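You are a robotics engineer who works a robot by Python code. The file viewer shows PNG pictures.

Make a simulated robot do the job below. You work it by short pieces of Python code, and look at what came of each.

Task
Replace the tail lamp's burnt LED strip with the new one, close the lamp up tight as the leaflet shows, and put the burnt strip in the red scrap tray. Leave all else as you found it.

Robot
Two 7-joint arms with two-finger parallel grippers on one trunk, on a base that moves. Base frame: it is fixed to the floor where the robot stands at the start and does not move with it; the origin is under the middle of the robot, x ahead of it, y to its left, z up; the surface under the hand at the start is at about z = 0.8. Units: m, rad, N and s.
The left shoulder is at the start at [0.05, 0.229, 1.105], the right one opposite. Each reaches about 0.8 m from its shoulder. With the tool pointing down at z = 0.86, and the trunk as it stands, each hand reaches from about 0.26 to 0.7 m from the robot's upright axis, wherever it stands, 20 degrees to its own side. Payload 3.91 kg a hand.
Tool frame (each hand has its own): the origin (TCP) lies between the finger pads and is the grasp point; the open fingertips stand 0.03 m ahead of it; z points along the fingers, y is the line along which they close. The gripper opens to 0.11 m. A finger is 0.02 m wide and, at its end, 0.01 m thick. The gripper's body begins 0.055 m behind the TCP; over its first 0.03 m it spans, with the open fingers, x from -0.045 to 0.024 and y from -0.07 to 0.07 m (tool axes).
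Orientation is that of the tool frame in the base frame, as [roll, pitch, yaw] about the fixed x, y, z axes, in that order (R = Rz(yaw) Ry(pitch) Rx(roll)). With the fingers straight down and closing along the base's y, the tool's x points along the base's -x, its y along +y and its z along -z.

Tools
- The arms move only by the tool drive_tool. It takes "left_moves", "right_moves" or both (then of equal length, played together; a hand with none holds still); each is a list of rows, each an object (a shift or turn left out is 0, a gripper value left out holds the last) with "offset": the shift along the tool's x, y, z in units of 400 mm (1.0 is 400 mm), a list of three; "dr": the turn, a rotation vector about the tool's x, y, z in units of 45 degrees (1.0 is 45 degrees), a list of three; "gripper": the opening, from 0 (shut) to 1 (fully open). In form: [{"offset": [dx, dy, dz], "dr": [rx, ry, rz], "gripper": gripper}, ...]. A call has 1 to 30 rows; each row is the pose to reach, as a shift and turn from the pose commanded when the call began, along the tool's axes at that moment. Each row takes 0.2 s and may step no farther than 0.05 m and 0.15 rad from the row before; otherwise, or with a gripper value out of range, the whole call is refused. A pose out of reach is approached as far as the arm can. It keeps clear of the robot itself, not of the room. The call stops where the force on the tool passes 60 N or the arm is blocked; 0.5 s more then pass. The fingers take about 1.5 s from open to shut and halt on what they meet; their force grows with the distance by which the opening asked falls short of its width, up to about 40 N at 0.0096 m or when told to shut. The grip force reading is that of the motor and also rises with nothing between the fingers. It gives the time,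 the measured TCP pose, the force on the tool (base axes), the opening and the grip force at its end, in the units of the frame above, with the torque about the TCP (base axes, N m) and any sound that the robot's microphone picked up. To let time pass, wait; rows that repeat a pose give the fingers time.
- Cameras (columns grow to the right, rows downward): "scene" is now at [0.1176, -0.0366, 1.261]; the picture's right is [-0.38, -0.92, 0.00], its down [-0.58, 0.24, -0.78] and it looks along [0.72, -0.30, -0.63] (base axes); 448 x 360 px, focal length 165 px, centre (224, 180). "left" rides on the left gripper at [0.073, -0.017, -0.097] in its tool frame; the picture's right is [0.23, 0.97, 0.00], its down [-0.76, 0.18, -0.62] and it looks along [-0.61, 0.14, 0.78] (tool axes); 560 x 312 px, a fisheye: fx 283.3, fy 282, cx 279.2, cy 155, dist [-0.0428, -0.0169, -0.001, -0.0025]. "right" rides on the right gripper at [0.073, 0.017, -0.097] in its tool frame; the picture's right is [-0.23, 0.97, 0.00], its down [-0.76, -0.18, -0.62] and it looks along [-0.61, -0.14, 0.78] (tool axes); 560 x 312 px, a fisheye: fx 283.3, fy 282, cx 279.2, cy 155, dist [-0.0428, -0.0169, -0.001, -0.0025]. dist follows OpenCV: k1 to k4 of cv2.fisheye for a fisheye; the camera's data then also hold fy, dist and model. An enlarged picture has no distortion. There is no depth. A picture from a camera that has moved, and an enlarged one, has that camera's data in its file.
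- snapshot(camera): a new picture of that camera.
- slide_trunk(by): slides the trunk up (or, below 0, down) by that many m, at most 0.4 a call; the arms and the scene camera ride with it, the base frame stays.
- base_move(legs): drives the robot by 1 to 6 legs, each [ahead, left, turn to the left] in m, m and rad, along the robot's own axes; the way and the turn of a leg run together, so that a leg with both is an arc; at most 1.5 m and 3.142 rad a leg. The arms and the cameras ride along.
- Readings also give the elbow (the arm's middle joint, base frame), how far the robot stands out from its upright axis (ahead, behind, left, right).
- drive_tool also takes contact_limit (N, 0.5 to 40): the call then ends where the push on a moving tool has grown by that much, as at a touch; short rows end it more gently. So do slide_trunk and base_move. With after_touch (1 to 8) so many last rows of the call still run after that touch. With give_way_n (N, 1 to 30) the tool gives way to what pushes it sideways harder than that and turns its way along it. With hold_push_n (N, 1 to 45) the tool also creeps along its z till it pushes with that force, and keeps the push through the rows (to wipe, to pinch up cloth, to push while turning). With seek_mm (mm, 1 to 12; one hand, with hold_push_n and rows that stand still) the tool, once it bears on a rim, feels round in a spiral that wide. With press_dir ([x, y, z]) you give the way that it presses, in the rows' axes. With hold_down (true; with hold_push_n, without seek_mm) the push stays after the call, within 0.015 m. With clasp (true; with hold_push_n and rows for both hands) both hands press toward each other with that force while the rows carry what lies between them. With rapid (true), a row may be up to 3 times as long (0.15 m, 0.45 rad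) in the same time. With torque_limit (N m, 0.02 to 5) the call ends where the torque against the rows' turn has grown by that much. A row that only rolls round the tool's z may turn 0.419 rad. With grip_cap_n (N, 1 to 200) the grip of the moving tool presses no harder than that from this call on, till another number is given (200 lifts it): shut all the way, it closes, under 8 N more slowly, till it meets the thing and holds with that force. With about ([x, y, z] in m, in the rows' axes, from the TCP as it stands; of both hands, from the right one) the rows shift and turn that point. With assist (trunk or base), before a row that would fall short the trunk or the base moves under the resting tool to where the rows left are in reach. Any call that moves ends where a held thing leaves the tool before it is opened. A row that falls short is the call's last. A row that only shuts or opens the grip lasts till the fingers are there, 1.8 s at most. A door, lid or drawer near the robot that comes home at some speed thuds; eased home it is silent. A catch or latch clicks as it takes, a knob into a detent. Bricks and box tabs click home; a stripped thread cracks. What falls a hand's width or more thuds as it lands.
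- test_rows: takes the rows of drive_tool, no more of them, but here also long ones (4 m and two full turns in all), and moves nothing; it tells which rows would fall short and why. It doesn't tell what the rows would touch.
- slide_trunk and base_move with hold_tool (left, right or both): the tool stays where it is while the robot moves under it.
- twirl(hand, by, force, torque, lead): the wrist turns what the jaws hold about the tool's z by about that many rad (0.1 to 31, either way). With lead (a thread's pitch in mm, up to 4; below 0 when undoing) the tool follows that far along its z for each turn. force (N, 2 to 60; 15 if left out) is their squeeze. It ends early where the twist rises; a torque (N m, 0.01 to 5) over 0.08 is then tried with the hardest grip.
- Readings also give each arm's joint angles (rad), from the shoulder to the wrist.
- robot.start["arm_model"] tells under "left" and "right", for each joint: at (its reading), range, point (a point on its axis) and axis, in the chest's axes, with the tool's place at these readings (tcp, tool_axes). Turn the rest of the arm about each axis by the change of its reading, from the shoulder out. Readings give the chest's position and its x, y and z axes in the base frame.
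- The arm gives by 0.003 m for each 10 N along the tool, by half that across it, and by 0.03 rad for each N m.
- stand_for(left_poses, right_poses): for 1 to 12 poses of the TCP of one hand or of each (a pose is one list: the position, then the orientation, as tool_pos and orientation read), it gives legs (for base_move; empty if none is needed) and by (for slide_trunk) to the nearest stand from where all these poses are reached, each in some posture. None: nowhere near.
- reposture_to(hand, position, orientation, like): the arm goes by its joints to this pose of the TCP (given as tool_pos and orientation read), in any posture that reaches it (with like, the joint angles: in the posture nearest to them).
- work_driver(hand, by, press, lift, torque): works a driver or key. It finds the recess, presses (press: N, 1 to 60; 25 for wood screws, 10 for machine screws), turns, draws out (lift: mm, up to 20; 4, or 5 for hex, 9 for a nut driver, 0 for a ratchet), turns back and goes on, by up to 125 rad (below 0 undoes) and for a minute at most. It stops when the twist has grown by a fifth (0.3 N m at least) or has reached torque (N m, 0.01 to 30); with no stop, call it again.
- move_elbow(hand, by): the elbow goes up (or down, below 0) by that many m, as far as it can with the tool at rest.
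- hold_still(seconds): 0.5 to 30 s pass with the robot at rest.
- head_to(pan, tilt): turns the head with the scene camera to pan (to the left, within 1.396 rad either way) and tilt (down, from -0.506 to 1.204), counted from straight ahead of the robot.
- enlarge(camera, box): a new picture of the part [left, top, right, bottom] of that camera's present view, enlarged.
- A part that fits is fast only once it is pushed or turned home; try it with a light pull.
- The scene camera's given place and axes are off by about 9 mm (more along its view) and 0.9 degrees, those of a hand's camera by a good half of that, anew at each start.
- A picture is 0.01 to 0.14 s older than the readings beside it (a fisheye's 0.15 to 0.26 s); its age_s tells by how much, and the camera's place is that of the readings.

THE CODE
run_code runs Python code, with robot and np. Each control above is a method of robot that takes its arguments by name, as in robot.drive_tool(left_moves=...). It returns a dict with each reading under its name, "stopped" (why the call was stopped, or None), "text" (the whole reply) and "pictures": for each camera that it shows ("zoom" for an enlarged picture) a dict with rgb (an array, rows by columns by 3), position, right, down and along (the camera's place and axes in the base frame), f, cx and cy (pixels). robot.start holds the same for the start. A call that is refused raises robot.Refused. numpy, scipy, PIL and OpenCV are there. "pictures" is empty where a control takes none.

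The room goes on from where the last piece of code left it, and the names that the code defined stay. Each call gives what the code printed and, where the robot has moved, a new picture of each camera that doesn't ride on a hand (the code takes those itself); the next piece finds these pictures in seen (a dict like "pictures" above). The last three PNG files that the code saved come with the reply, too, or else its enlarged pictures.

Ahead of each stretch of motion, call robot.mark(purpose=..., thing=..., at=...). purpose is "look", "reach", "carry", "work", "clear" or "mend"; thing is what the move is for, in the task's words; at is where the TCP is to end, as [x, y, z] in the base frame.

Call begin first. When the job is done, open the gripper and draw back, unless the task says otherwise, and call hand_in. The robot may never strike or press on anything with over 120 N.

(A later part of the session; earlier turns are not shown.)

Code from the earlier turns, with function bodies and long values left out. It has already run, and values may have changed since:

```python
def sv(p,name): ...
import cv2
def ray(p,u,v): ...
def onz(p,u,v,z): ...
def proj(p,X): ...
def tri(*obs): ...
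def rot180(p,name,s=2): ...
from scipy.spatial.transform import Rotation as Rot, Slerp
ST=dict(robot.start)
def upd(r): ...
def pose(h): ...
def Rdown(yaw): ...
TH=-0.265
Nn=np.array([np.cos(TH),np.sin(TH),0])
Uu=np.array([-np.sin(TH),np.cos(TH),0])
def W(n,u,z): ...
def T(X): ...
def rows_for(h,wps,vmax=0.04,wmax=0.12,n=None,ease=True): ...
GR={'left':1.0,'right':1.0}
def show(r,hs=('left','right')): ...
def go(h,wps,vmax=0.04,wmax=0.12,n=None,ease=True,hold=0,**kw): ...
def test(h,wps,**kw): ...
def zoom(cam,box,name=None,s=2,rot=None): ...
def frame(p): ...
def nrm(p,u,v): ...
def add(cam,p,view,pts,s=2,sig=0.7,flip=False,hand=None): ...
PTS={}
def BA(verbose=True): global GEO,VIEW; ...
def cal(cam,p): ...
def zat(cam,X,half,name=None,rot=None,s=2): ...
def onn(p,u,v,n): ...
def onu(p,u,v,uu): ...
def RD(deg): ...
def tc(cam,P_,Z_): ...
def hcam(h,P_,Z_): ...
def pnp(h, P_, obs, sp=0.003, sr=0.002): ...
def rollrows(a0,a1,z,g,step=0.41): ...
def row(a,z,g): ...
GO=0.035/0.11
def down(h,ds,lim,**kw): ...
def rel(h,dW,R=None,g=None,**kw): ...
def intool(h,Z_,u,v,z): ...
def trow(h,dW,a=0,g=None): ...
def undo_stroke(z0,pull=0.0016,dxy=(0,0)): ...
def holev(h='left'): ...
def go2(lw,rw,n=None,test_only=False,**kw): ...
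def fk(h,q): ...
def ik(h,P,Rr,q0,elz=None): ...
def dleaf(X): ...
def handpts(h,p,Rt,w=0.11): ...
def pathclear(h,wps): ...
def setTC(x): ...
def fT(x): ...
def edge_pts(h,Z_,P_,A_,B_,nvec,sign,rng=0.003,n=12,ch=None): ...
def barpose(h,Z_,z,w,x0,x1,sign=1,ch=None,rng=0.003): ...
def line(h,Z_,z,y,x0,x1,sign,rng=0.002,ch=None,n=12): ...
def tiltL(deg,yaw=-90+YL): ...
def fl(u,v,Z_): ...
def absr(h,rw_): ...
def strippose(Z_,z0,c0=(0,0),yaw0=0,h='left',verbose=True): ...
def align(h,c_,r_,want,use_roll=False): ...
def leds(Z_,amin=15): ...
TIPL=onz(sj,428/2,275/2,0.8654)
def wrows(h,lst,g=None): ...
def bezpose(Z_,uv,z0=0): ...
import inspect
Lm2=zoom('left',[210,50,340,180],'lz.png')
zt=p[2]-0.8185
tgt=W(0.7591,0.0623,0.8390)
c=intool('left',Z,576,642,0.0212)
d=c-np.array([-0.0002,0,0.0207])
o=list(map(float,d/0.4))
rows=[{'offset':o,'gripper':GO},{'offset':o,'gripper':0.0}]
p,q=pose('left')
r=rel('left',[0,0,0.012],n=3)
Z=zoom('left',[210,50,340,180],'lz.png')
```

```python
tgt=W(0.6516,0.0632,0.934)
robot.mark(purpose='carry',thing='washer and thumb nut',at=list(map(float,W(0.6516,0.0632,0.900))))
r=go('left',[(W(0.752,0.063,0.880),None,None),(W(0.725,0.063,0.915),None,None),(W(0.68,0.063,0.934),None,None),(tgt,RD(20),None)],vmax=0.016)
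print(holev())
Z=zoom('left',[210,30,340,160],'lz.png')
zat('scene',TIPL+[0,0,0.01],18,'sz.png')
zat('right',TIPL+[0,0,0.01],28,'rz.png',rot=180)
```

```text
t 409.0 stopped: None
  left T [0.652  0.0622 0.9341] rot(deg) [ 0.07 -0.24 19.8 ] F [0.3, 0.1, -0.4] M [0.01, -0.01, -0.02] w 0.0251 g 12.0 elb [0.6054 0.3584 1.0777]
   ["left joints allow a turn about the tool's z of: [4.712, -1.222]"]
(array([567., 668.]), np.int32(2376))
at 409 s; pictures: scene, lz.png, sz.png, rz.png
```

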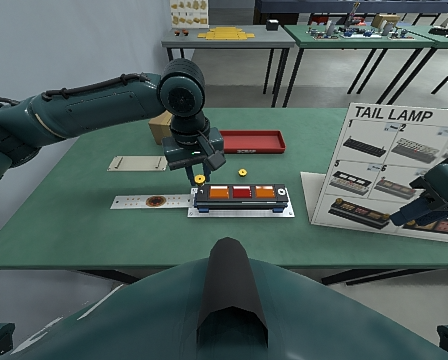

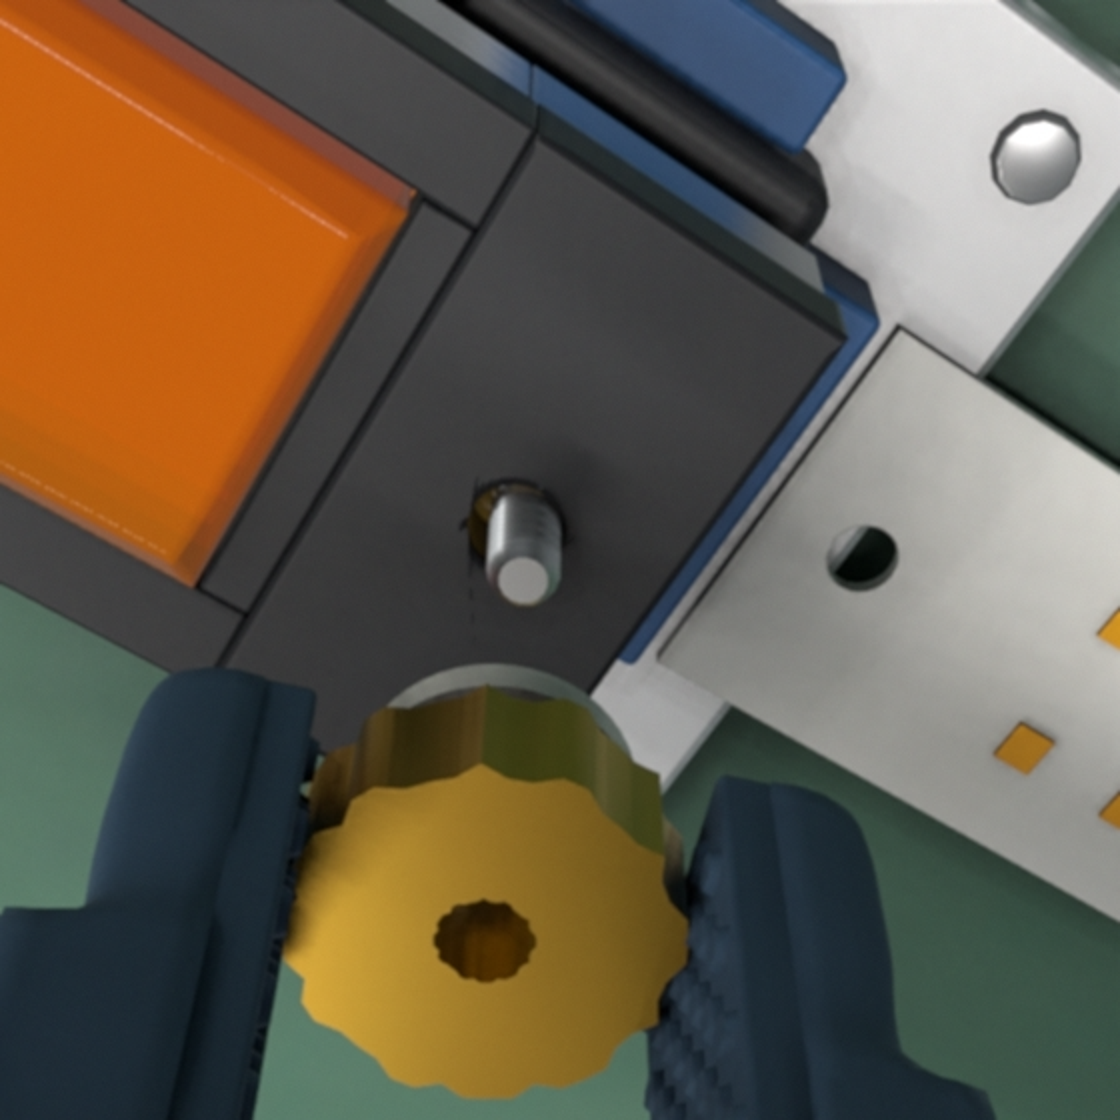

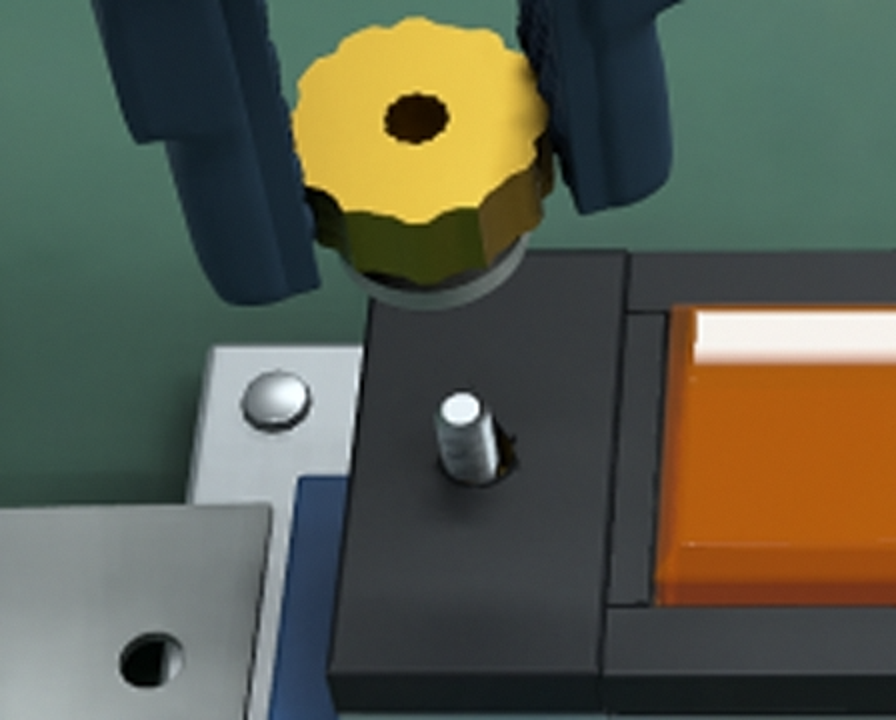

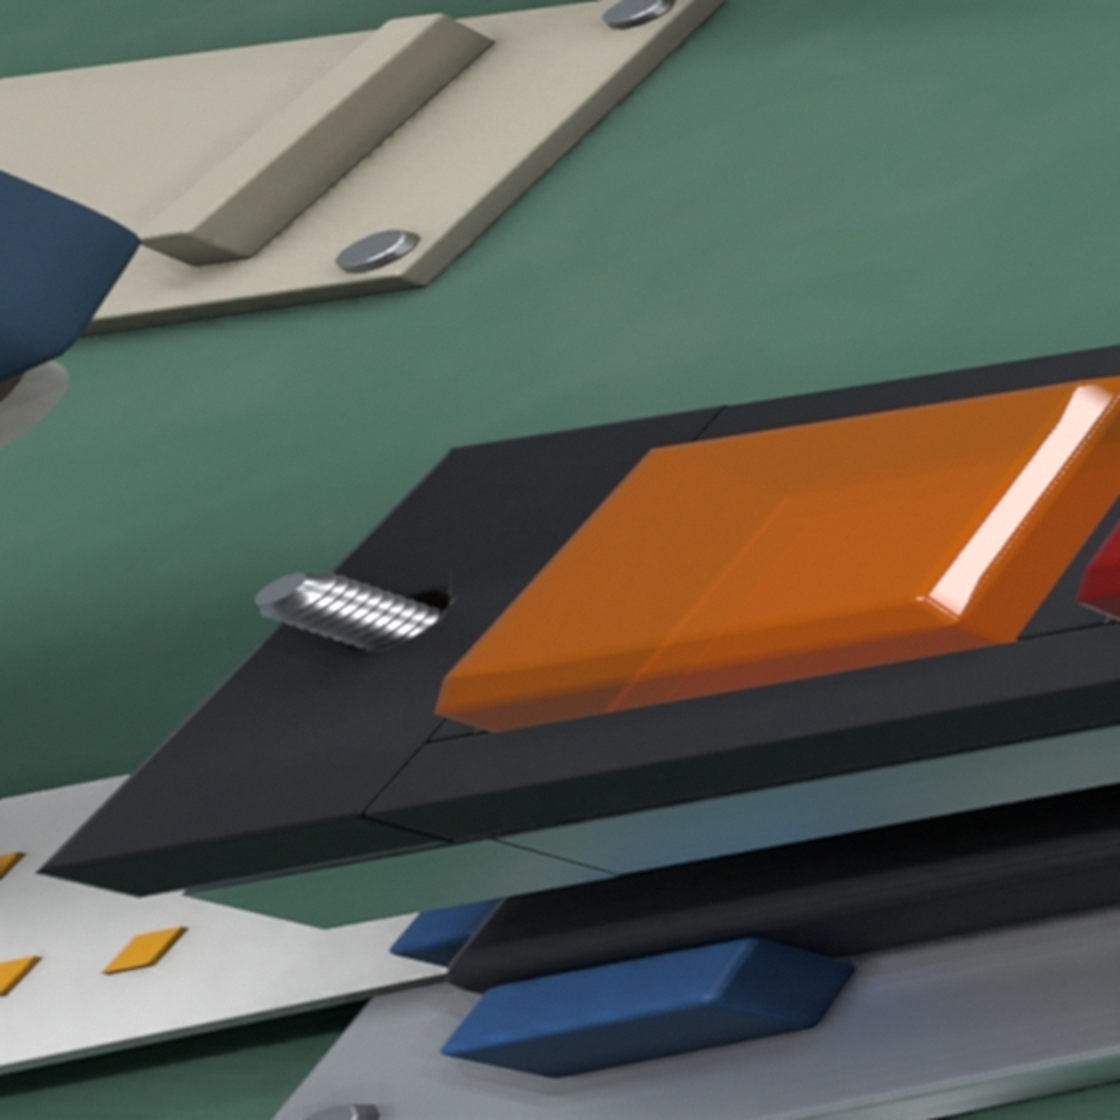

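```python
p,q=pose('left')
for dz in(-0.001,0,0.001):
    print(intool('left',Z,523,580,p[2]-0.8654+dz))
cn=intool('left',Z,485,941,0.0207);print('nut',cn)
ct=intool('left',Z,523,580,p[2]-0.8654)
print(T(p+q.apply(ct)))
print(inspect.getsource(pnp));print({k:T(v) for k,v in PTS.items()})
try:
    res=pnp('left',(p,q),[(Z,PTS['rFL'],1036,157),(Z,TIPL,523,580)]);print(res)
except Exception as e: print(e)
# second view
Sz=zat('scene',TIPL+[0,0,0.01],18)
print('scene tip',T(onz(cal('scene',Sz),460/2,408/2,0.8654)),'nut',T(onz(cal('scene',Sz),416/2,117/2,p[2]-0.0207)))
```

```text
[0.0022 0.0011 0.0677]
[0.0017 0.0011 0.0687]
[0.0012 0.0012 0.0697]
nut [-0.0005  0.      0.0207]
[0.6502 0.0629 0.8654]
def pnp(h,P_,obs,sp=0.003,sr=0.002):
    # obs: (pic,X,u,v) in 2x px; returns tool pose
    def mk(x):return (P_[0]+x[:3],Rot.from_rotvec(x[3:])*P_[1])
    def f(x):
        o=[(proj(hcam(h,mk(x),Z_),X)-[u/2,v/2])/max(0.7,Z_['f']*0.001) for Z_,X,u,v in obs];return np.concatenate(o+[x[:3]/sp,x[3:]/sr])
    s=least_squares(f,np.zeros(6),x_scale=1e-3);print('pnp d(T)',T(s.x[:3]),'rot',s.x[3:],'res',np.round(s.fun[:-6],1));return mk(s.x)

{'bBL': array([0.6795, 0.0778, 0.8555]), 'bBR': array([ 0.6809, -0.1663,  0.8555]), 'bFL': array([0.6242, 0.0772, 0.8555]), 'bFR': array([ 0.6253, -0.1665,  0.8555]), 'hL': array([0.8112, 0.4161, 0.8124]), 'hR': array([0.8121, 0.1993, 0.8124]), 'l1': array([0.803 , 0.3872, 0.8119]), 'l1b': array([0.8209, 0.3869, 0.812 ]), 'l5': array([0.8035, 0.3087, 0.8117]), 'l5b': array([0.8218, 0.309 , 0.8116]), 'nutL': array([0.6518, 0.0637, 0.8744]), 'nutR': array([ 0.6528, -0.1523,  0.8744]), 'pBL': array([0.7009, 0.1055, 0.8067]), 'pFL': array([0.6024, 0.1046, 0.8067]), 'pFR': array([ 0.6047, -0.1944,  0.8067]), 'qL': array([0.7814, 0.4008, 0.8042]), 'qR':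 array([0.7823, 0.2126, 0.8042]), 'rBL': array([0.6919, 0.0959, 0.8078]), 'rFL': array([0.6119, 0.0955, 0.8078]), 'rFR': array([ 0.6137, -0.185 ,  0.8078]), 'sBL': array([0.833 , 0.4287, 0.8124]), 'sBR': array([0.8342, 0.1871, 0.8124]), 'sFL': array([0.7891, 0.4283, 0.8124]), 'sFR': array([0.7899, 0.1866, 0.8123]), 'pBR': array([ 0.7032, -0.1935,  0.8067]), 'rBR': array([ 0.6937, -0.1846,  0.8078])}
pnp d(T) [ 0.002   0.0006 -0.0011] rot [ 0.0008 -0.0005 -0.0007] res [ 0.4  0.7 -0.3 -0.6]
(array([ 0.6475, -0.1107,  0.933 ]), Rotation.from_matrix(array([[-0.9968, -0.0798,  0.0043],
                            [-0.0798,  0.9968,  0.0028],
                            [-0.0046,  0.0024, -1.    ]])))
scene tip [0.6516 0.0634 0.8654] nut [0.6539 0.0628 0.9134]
at 409 s; pictures: 403_zoom.png
```

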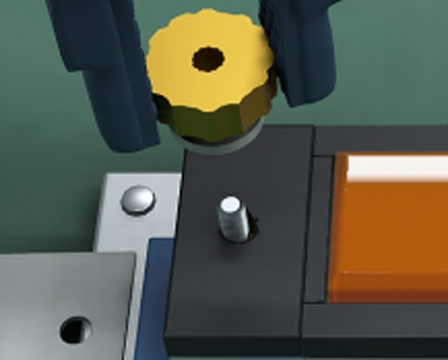

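```python
dW=-0.0024*Nn+0.0004*Uu+np.array([0,0,-0.0255])
r=rel('left',dW,R=RD(20),n=5)
p,q=pose('left')
Z=zoom('left',[210,30,340,160],'lz.png')
Sz=zat('scene',TIPL+[0,0,0.01],18,'sz.png')
Rz=zat('right',TIPL+[0,0,0.008],28,'rz.png',rot=180)
```

```text
t 410.5 stopped: None
  left T [0.6496 0.0628 0.9075] rot(deg) [ 0.02 -0.18 20.09] F [-0.4, -0.3, -0.9] M [0.01, 0.0, -0.02] w 0.0251 g 12.0 elb [0.603  0.3565 1.061 ]
   ["left joints allow a turn about the tool's z of: [4.712, -1.222]"]
at 410 s; pictures: scene, lz.png, sz.png, rz.png
```

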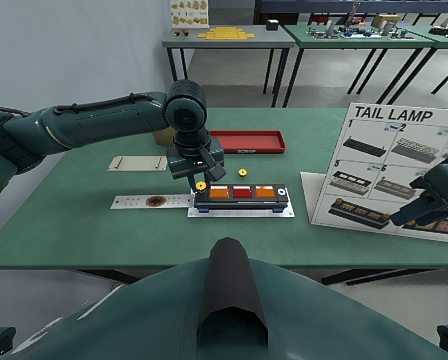

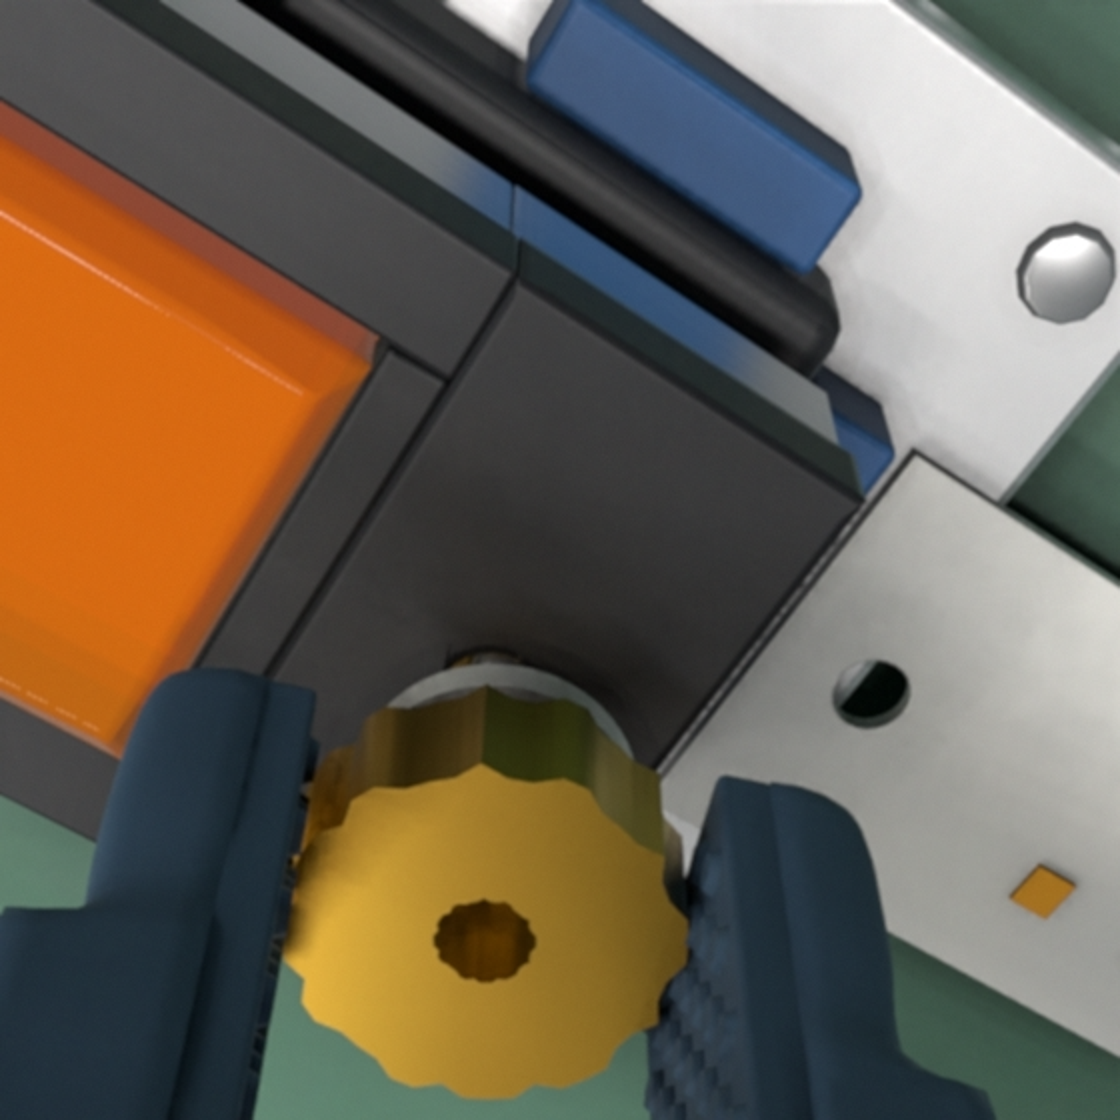

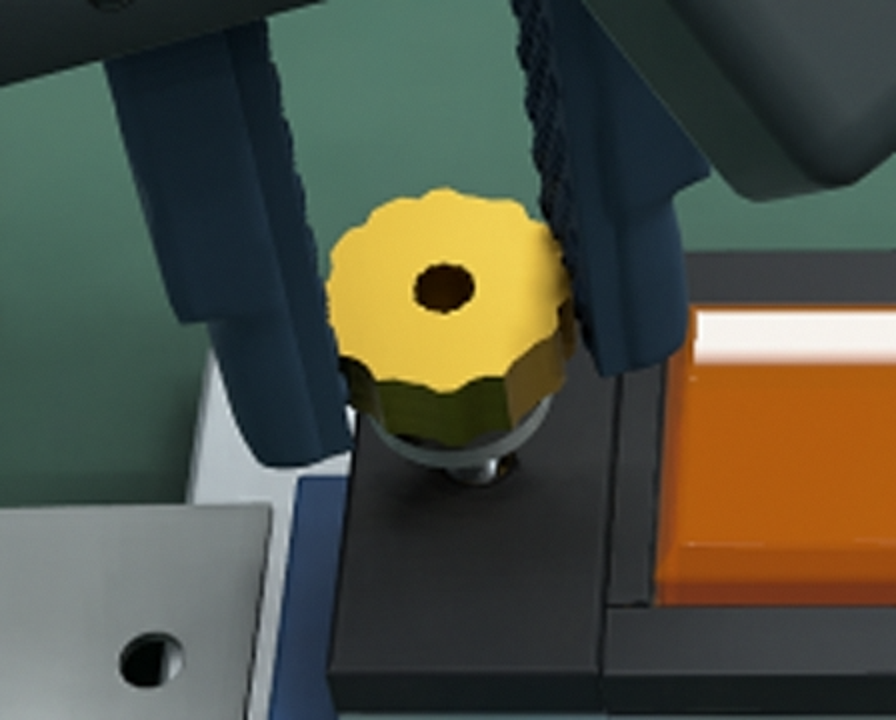

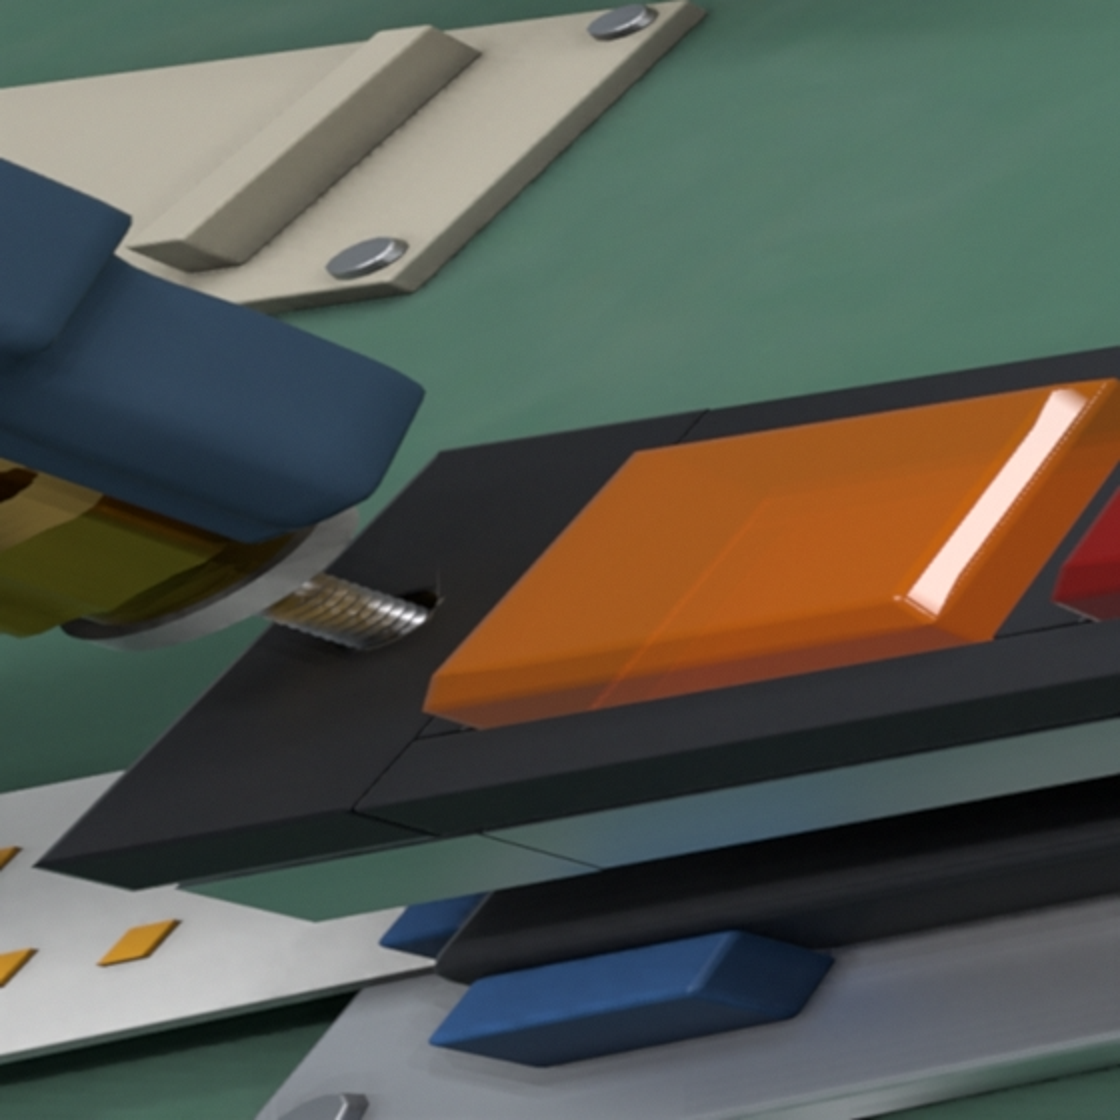

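```python
p,q=pose('left')
for z in (0.8858,0.8868,0.8878): print('scene nut',T(onz(cal('scene',Sz),444/2,288/2,z)))
# tip of stud via bezel corner offsets: earlier picture corner (845,337)
Pn=pnp('left',(p,q),[(Z,PTS['rFL'],1066,273)],sp=0.002)
print(T(Pn[0]))
Zp=Z
print('corner now',T(onz(hcam('left',(p,q),Z),863/2,497/2,0.8555)),'rivet',T(onz(hcam('left',(p,q),Z),1066/2,273/2,0.8078)))
print('nut',T(p+q.apply(cn)))
P0=(W(0.652,0.0622,0.9341),Rot.from_rotvec(np.radians([0.07,-0.24,19.8]))*Rdown(TH))
print('corner before',T(onz(hcam('left',P0,Z),845/2,337/2,0.8555)),'rivet',T(onz(hcam('left',P0,Z),1036/2,157/2,0.8078)),'tip',T(onz(hcam('left',P0,Z),523/2,580/2,0.8654)))
```

```text
scene nut [0.6529 0.063  0.8858]
scene nut [0.6522 0.0628 0.8868]
scene nut [0.6515 0.0626 0.8878]
pnp d(T) [0.0018 0.0002 0.0004] rot [-0.     -0.0002 -0.0001] res [-0.   0.1]
[0.6515 0.063  0.9079]
corner now [0.6221 0.076  0.8555] rivet [0.6099 0.0952 0.8078]
nut [0.6501 0.0631 0.8868]
corner before [0.6226 0.0756 0.8555] rivet [0.61   0.0949 0.8078] tip [0.6502 0.0629 0.8654]
at 410 s; pictures: none, as the robot has not moved
```

```python
r=down('left',[0.003,0.005,0.0065,0.008,0.009,0.010,0.011],3)
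print(holev())
Z=zoom('left',[210,30,340,160],'lz.png')
Rz=zat('right',TIPL+[0,0,0.008],28,'rz.png',rot=180)
```

```text
t 412.4 stopped: None
  left T [0.6514 0.0633 0.8987] rot(deg) [ 0.03 -0.06 20.09] F [-0.7, 0.3, -0.1] M [-0.01, 0.03, 0.04] w 0.0251 g 12.5 elb [0.6039 0.3577 1.0558]
   ["left joints allow a turn about the tool's z of: [4.712, -1.222]"]
(array([568., 667.]), np.int32(2366))
at 412 s; pictures: scene, lz.png, rz.png
```

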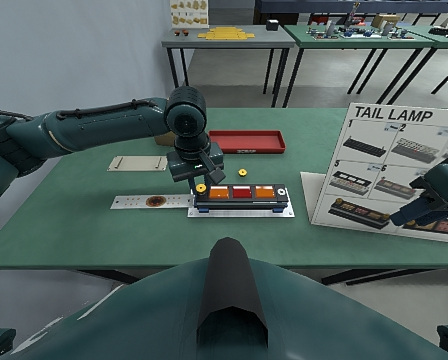

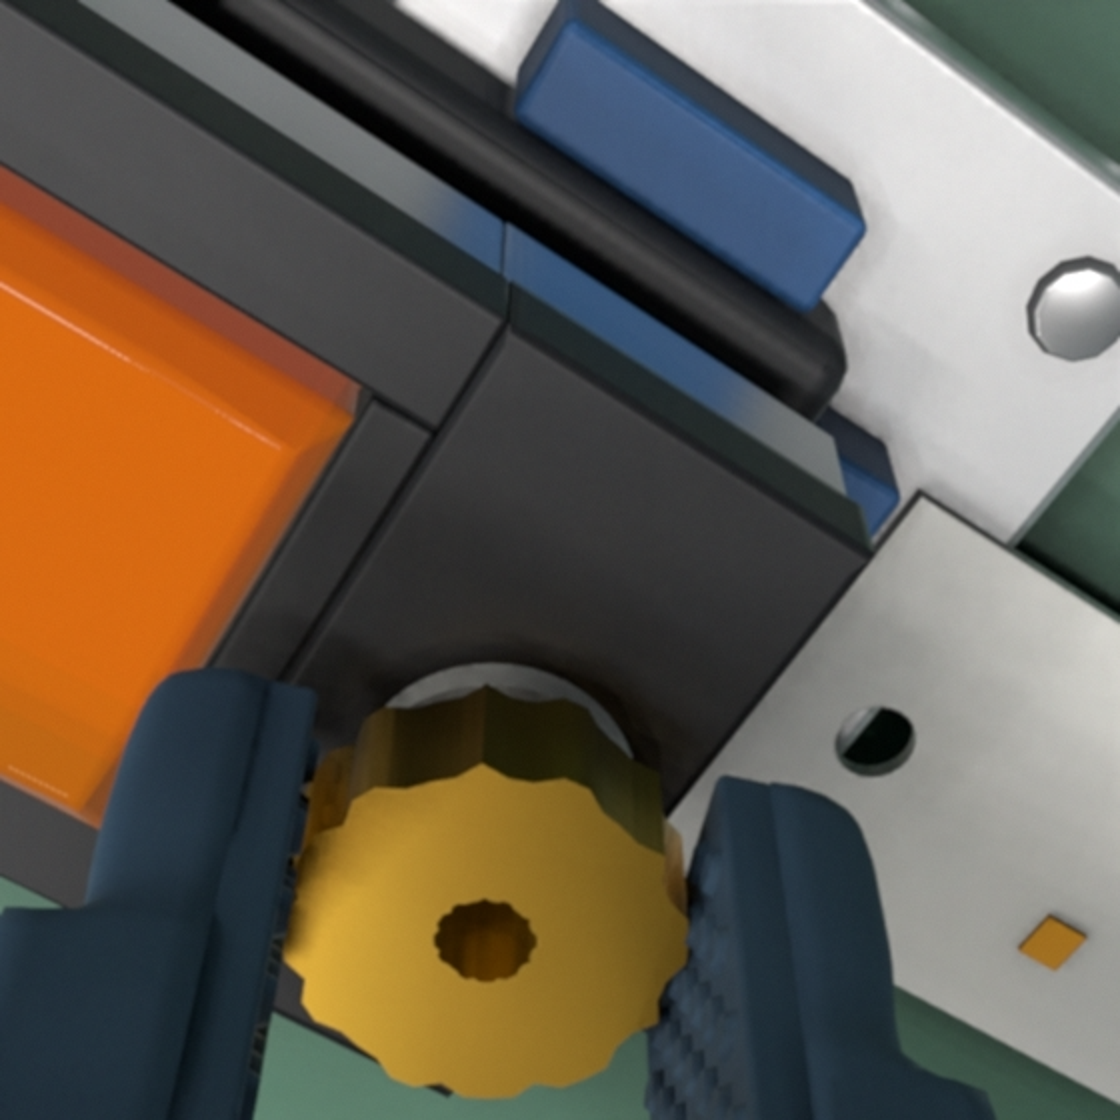

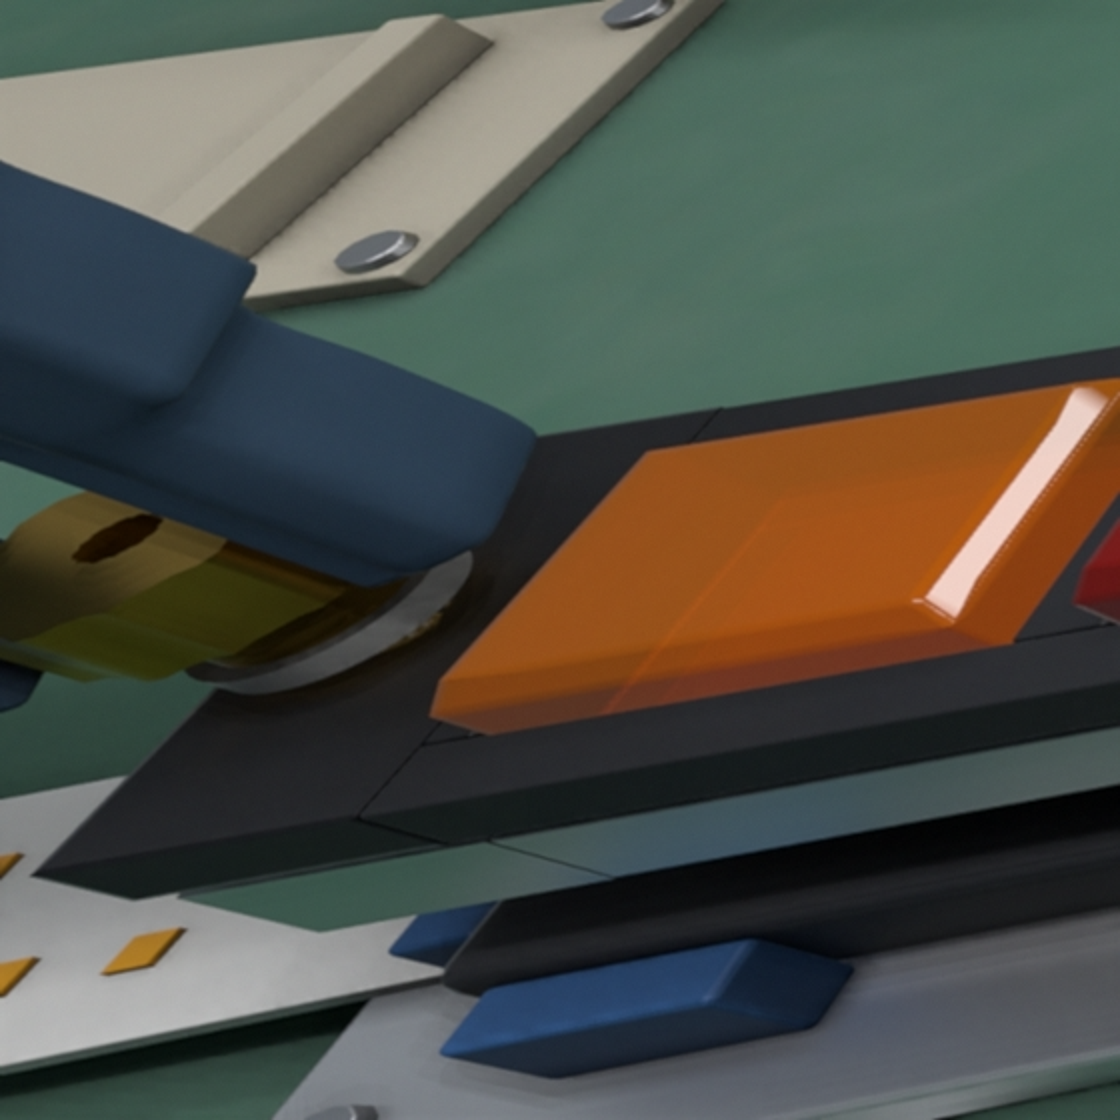

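```python
p,q=pose('left')
Sz=zat('scene',TIPL+[0,0,0.01],18,'sz.png')
def holepx(Zp,guess,half=45):
    im=np.asarray(Zp['rgb']).astype(float);u,v=int(guess[0]/2),int(guess[1]/2);h=half//2
    sub=im[v-h:v+h,u-h:u+h];g=sub[...,0]+sub[...,1];t=(g.min()+np.percentile(g,80))/2
    m=(g<t).astype(np.uint8);n,lab,st,ce=cv2.connectedComponentsWithStats(m);i=1+np.argmax(st[1:,4]);return (ce[i]+[u-h+.5,v-h+.5])*2
Pn=pnp('left',(p,q),[(Z,PTS['rFL'],1078,309),(Z,W(0.6241,0.0762,0.8555),870,552)],sp=0.002);print(T(Pn[0]))
r=upd(robot.hold_still(seconds=0.5)) if False else None
```

```text
pnp d(T) [0.     0.0001 0.0001] rot [ 0.0005 -0.0001 -0.0001] res [ 0.3  0.3 -0.3 -0.2]
[0.6514 0.0634 0.8988]
at 412 s; pictures: sz.png
```

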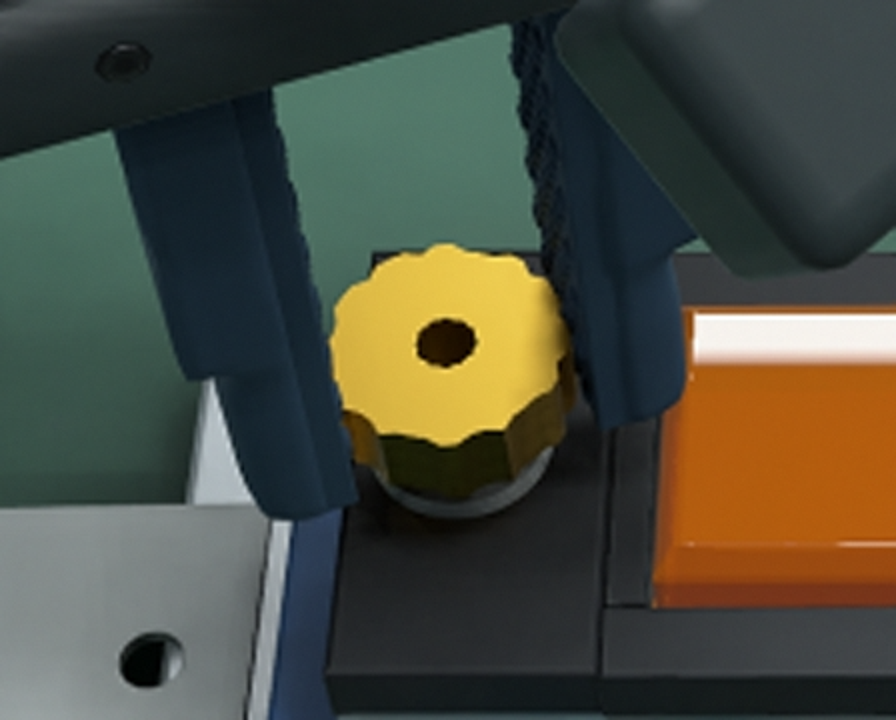

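```python
robot.mark(purpose='work',thing='left thumb nut',at=list(map(float,W(0.6516,0.0632,0.896))))
a=np.radians(260)
rows=[row(0,0,0.0)]+rollrows(0,a,0,0.0)+[row(a,0,0.0)]*2
r=upd(robot.drive_tool(left_moves=rows,hold_push_n=3,torque_limit=0.25));show(r,('left',));print(r['text'])
print(holev())
Sz=zat('scene',TIPL+[0,0,0.01],18,'sz.png')
Rz=zat('right',TIPL+[0,0,0.008],28,'rz.png',rot=180)
Z=zoom('left',[210,30,340,160],'lz.png')
```

```text
t 415.8 stopped: None
  left T [0.6507 0.062  0.8978] rot(deg) [  0.07  -0.13 119.84] F [-0.1, 0.9, 2.8] M [0.0, 0.03, 0.02] w 0.0251 g 12.0 elb [0.6079 0.3623 1.0741]
   ["left joints allow a turn about the tool's z of: [0.175, -5.76]"]
t: 415.8
left_tool_pos: [0.6442, -0.1106, 0.8978]
left_orientation: [-3.141, 0.002, -1.315]
left_ft_force: [-0.1, 0.9, 2.8]
left_mean force: [-0.05, 0.17, 2.22]
left_wrist_torque: [0.0, 0.03, 0.02]
left_width: 0.0251
left_grasp_force: 12.0
left_joint angles: [1.45, 0.494, -1.504, 1.983, 1.477, -1.623, -2.71]
left_elbow: [0.6816, 0.1904, 1.0741]
right_tool_pos: [0.4252, -0.4618, 0.9738]
right_orientation: [3.14, -0.001, 2.876]
right_ft_force: [-0.2, -0.4, 0.7]
right_mean force: [-0.35, -0.39, 0.17]
right_wrist_torque: [0.02, 0.02, 0.0]
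right_width: 0.0329
right_grasp_force: 0.1
right_joint angles: [1.436, 1.665, -1.187, 2.468, 1.777, -1.716, 0.822]
right_elbow: [0.1618, -0.6011, 1.1182]
left joints allow a turn about the tool's z of: [0.175, -5.76]
trunk travel left (down, up): [-0.327, 0.176]
robot x, y, heading: [0.2656, -0.068, -0.266]
stands out: [0.453, 0.295, 0.415, 0.603]
chest position: [0.2649, -0.0709, 1.1067]
chest axes: [[0.965, -0.2622, 0.0002], [0.2622, 0.965, 0.0], [-0.0002, 0.0001, 1.0]]
head pan, tilt: [0.002, 0.901]
(array([590., 662.]), np.int32(1283))
at 416 s; pictures: scene, sz.png, rz.png, lz.png
```

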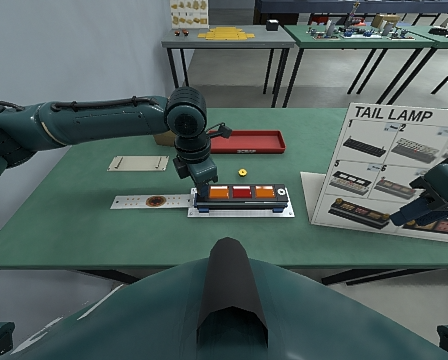

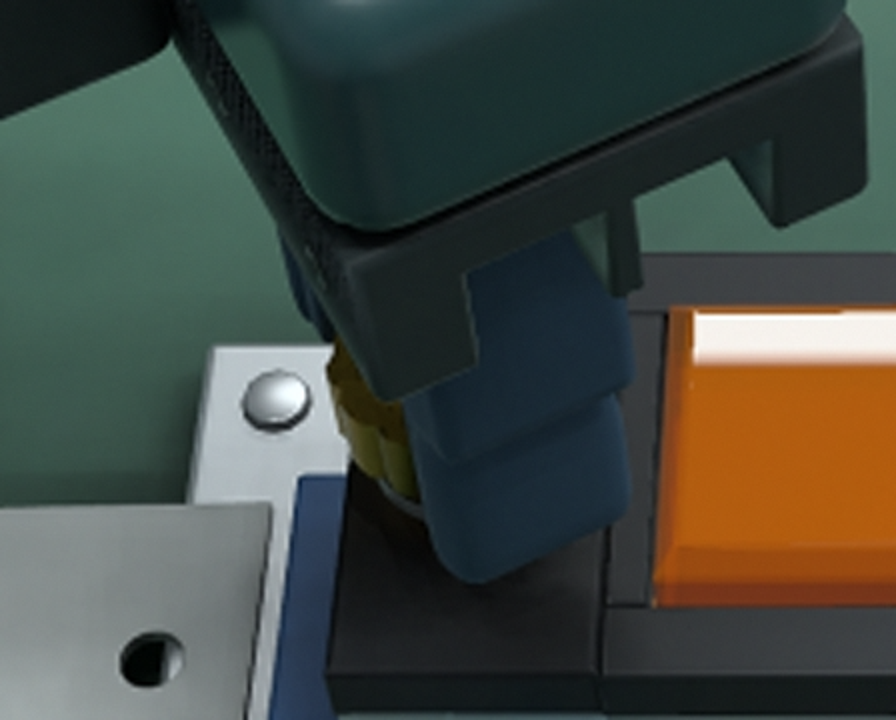

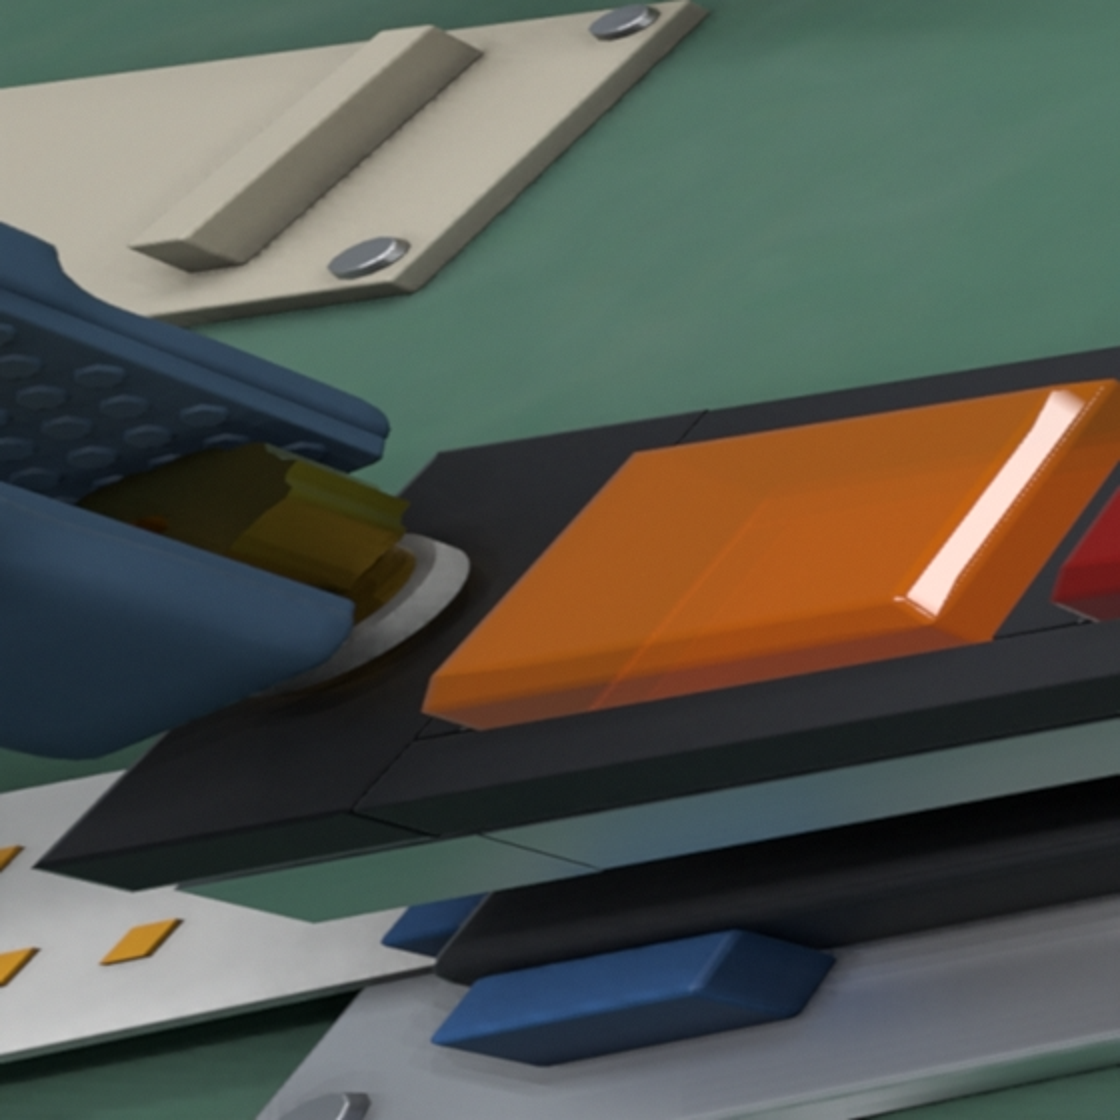

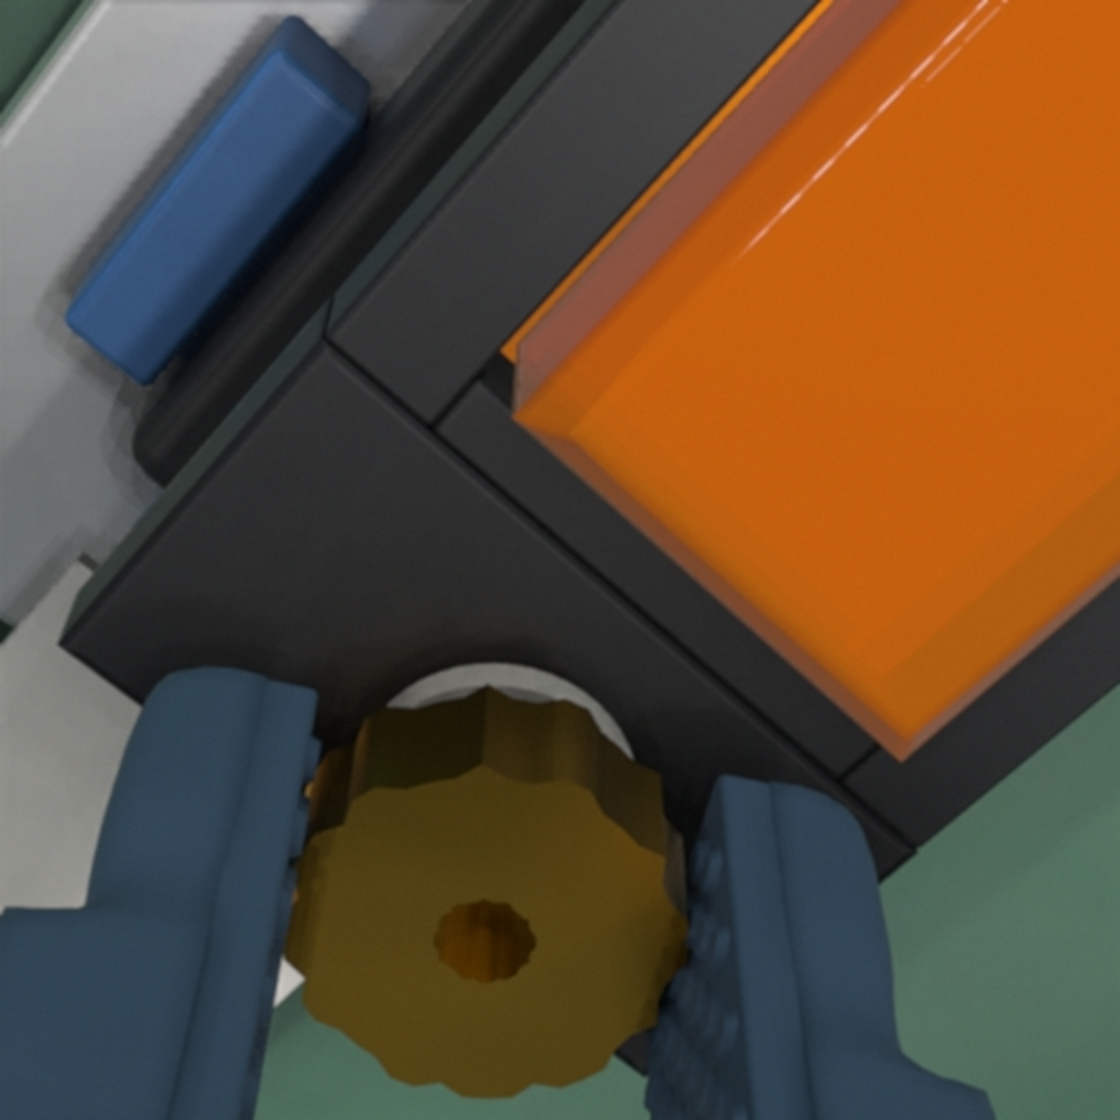

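```python
def tstroke(aback,afwd,zup=0.0008,cap=15,tl=0.2,push=3,dW=None):
    ab=np.radians(aback);af=np.radians(afwd)
    rows=[row(0,0,GO),row(0,-zup,GO)]+rollrows(0,-ab,-zup,GO)+[row(-ab,-zup,0.0)]
    if dW is not None:
        o=pose('left')[1].inv().apply(dW)/0.4
        for rw in rows[1:]: rw['offset'][0]=float(o[0]);rw['offset'][1]=float(o[1])
    r=upd(robot.drive_tool(left_moves=rows,grip_cap_n=cap));show(r,('left',))
    Zh=zoom('left',[210,73,320,183]);print('   hole',holev())
    r=upd(robot.drive_tool(left_moves=rollrows(0,af,0,0.0)+[row(af,0,0.0)],hold_push_n=push,torque_limit=tl));show(r,('left',));return r
r=tstroke(300,300)
if r['stopped'] is None: r=tstroke(300,300)
Rz=zat('right',TIPL+[0,0,0.008],28,'rz.png',rot=180)
Z=zoom('left',[210,30,340,160],'lz.png')
```

```text
t 420.7 stopped: None
  left T [0.6505 0.0619 0.8981] rot(deg) [-0.01  0.18 60.19] F [0.3, -0.2, 1.1] M [-0.03, -0.01, 0.01] w 0.0252 g 12.1 elb [0.5977 0.356  1.0403]
   ["left joints allow a turn about the tool's z of: [5.411, -0.524]"]
   hole (array([570., 651.]), np.int32(1360))
t 424.9 stopped: None
  left T [0.6525 0.0625 0.8975] rot(deg) [  0.02  -0.08 119.72] F [0.9, -0.4, 2.4] M [-0.01, 0.03, 0.0] w 0.0252 g 11.8 elb [0.6026 0.3564 1.0718]
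   ["left joints allow a turn about the tool's z of: [0.175, -5.76]"]
t 430.0 stopped: None
  left T [0.6507 0.0624 0.8963] rot(deg) [ 0.    0.13 59.97] F [-0.1, -0.5, 0.2] M [0.01, 0.0, 0.0] w 0.0236 g 12.1 elb [0.5987 0.3532 1.0296]
   ["left joints allow a turn about the tool's z of: [5.411, -0.524]"]
   hole (array([571., 661.]), np.int32(1368))
t 433.5 stopped: None
  left T [0.6508 0.0618 0.8959] rot(deg) [  0.27  -0.22 119.78] F [1.4, 1.0, 2.4] M [0.02, -0.04, -0.04] w 0.0235 g 12.6 elb [0.6033 0.3572 1.065 ]
   ["left joints allow a turn about the tool's z of: [0.175, -5.76]"]
at 434 s; pictures: scene, rz.png, lz.png
```

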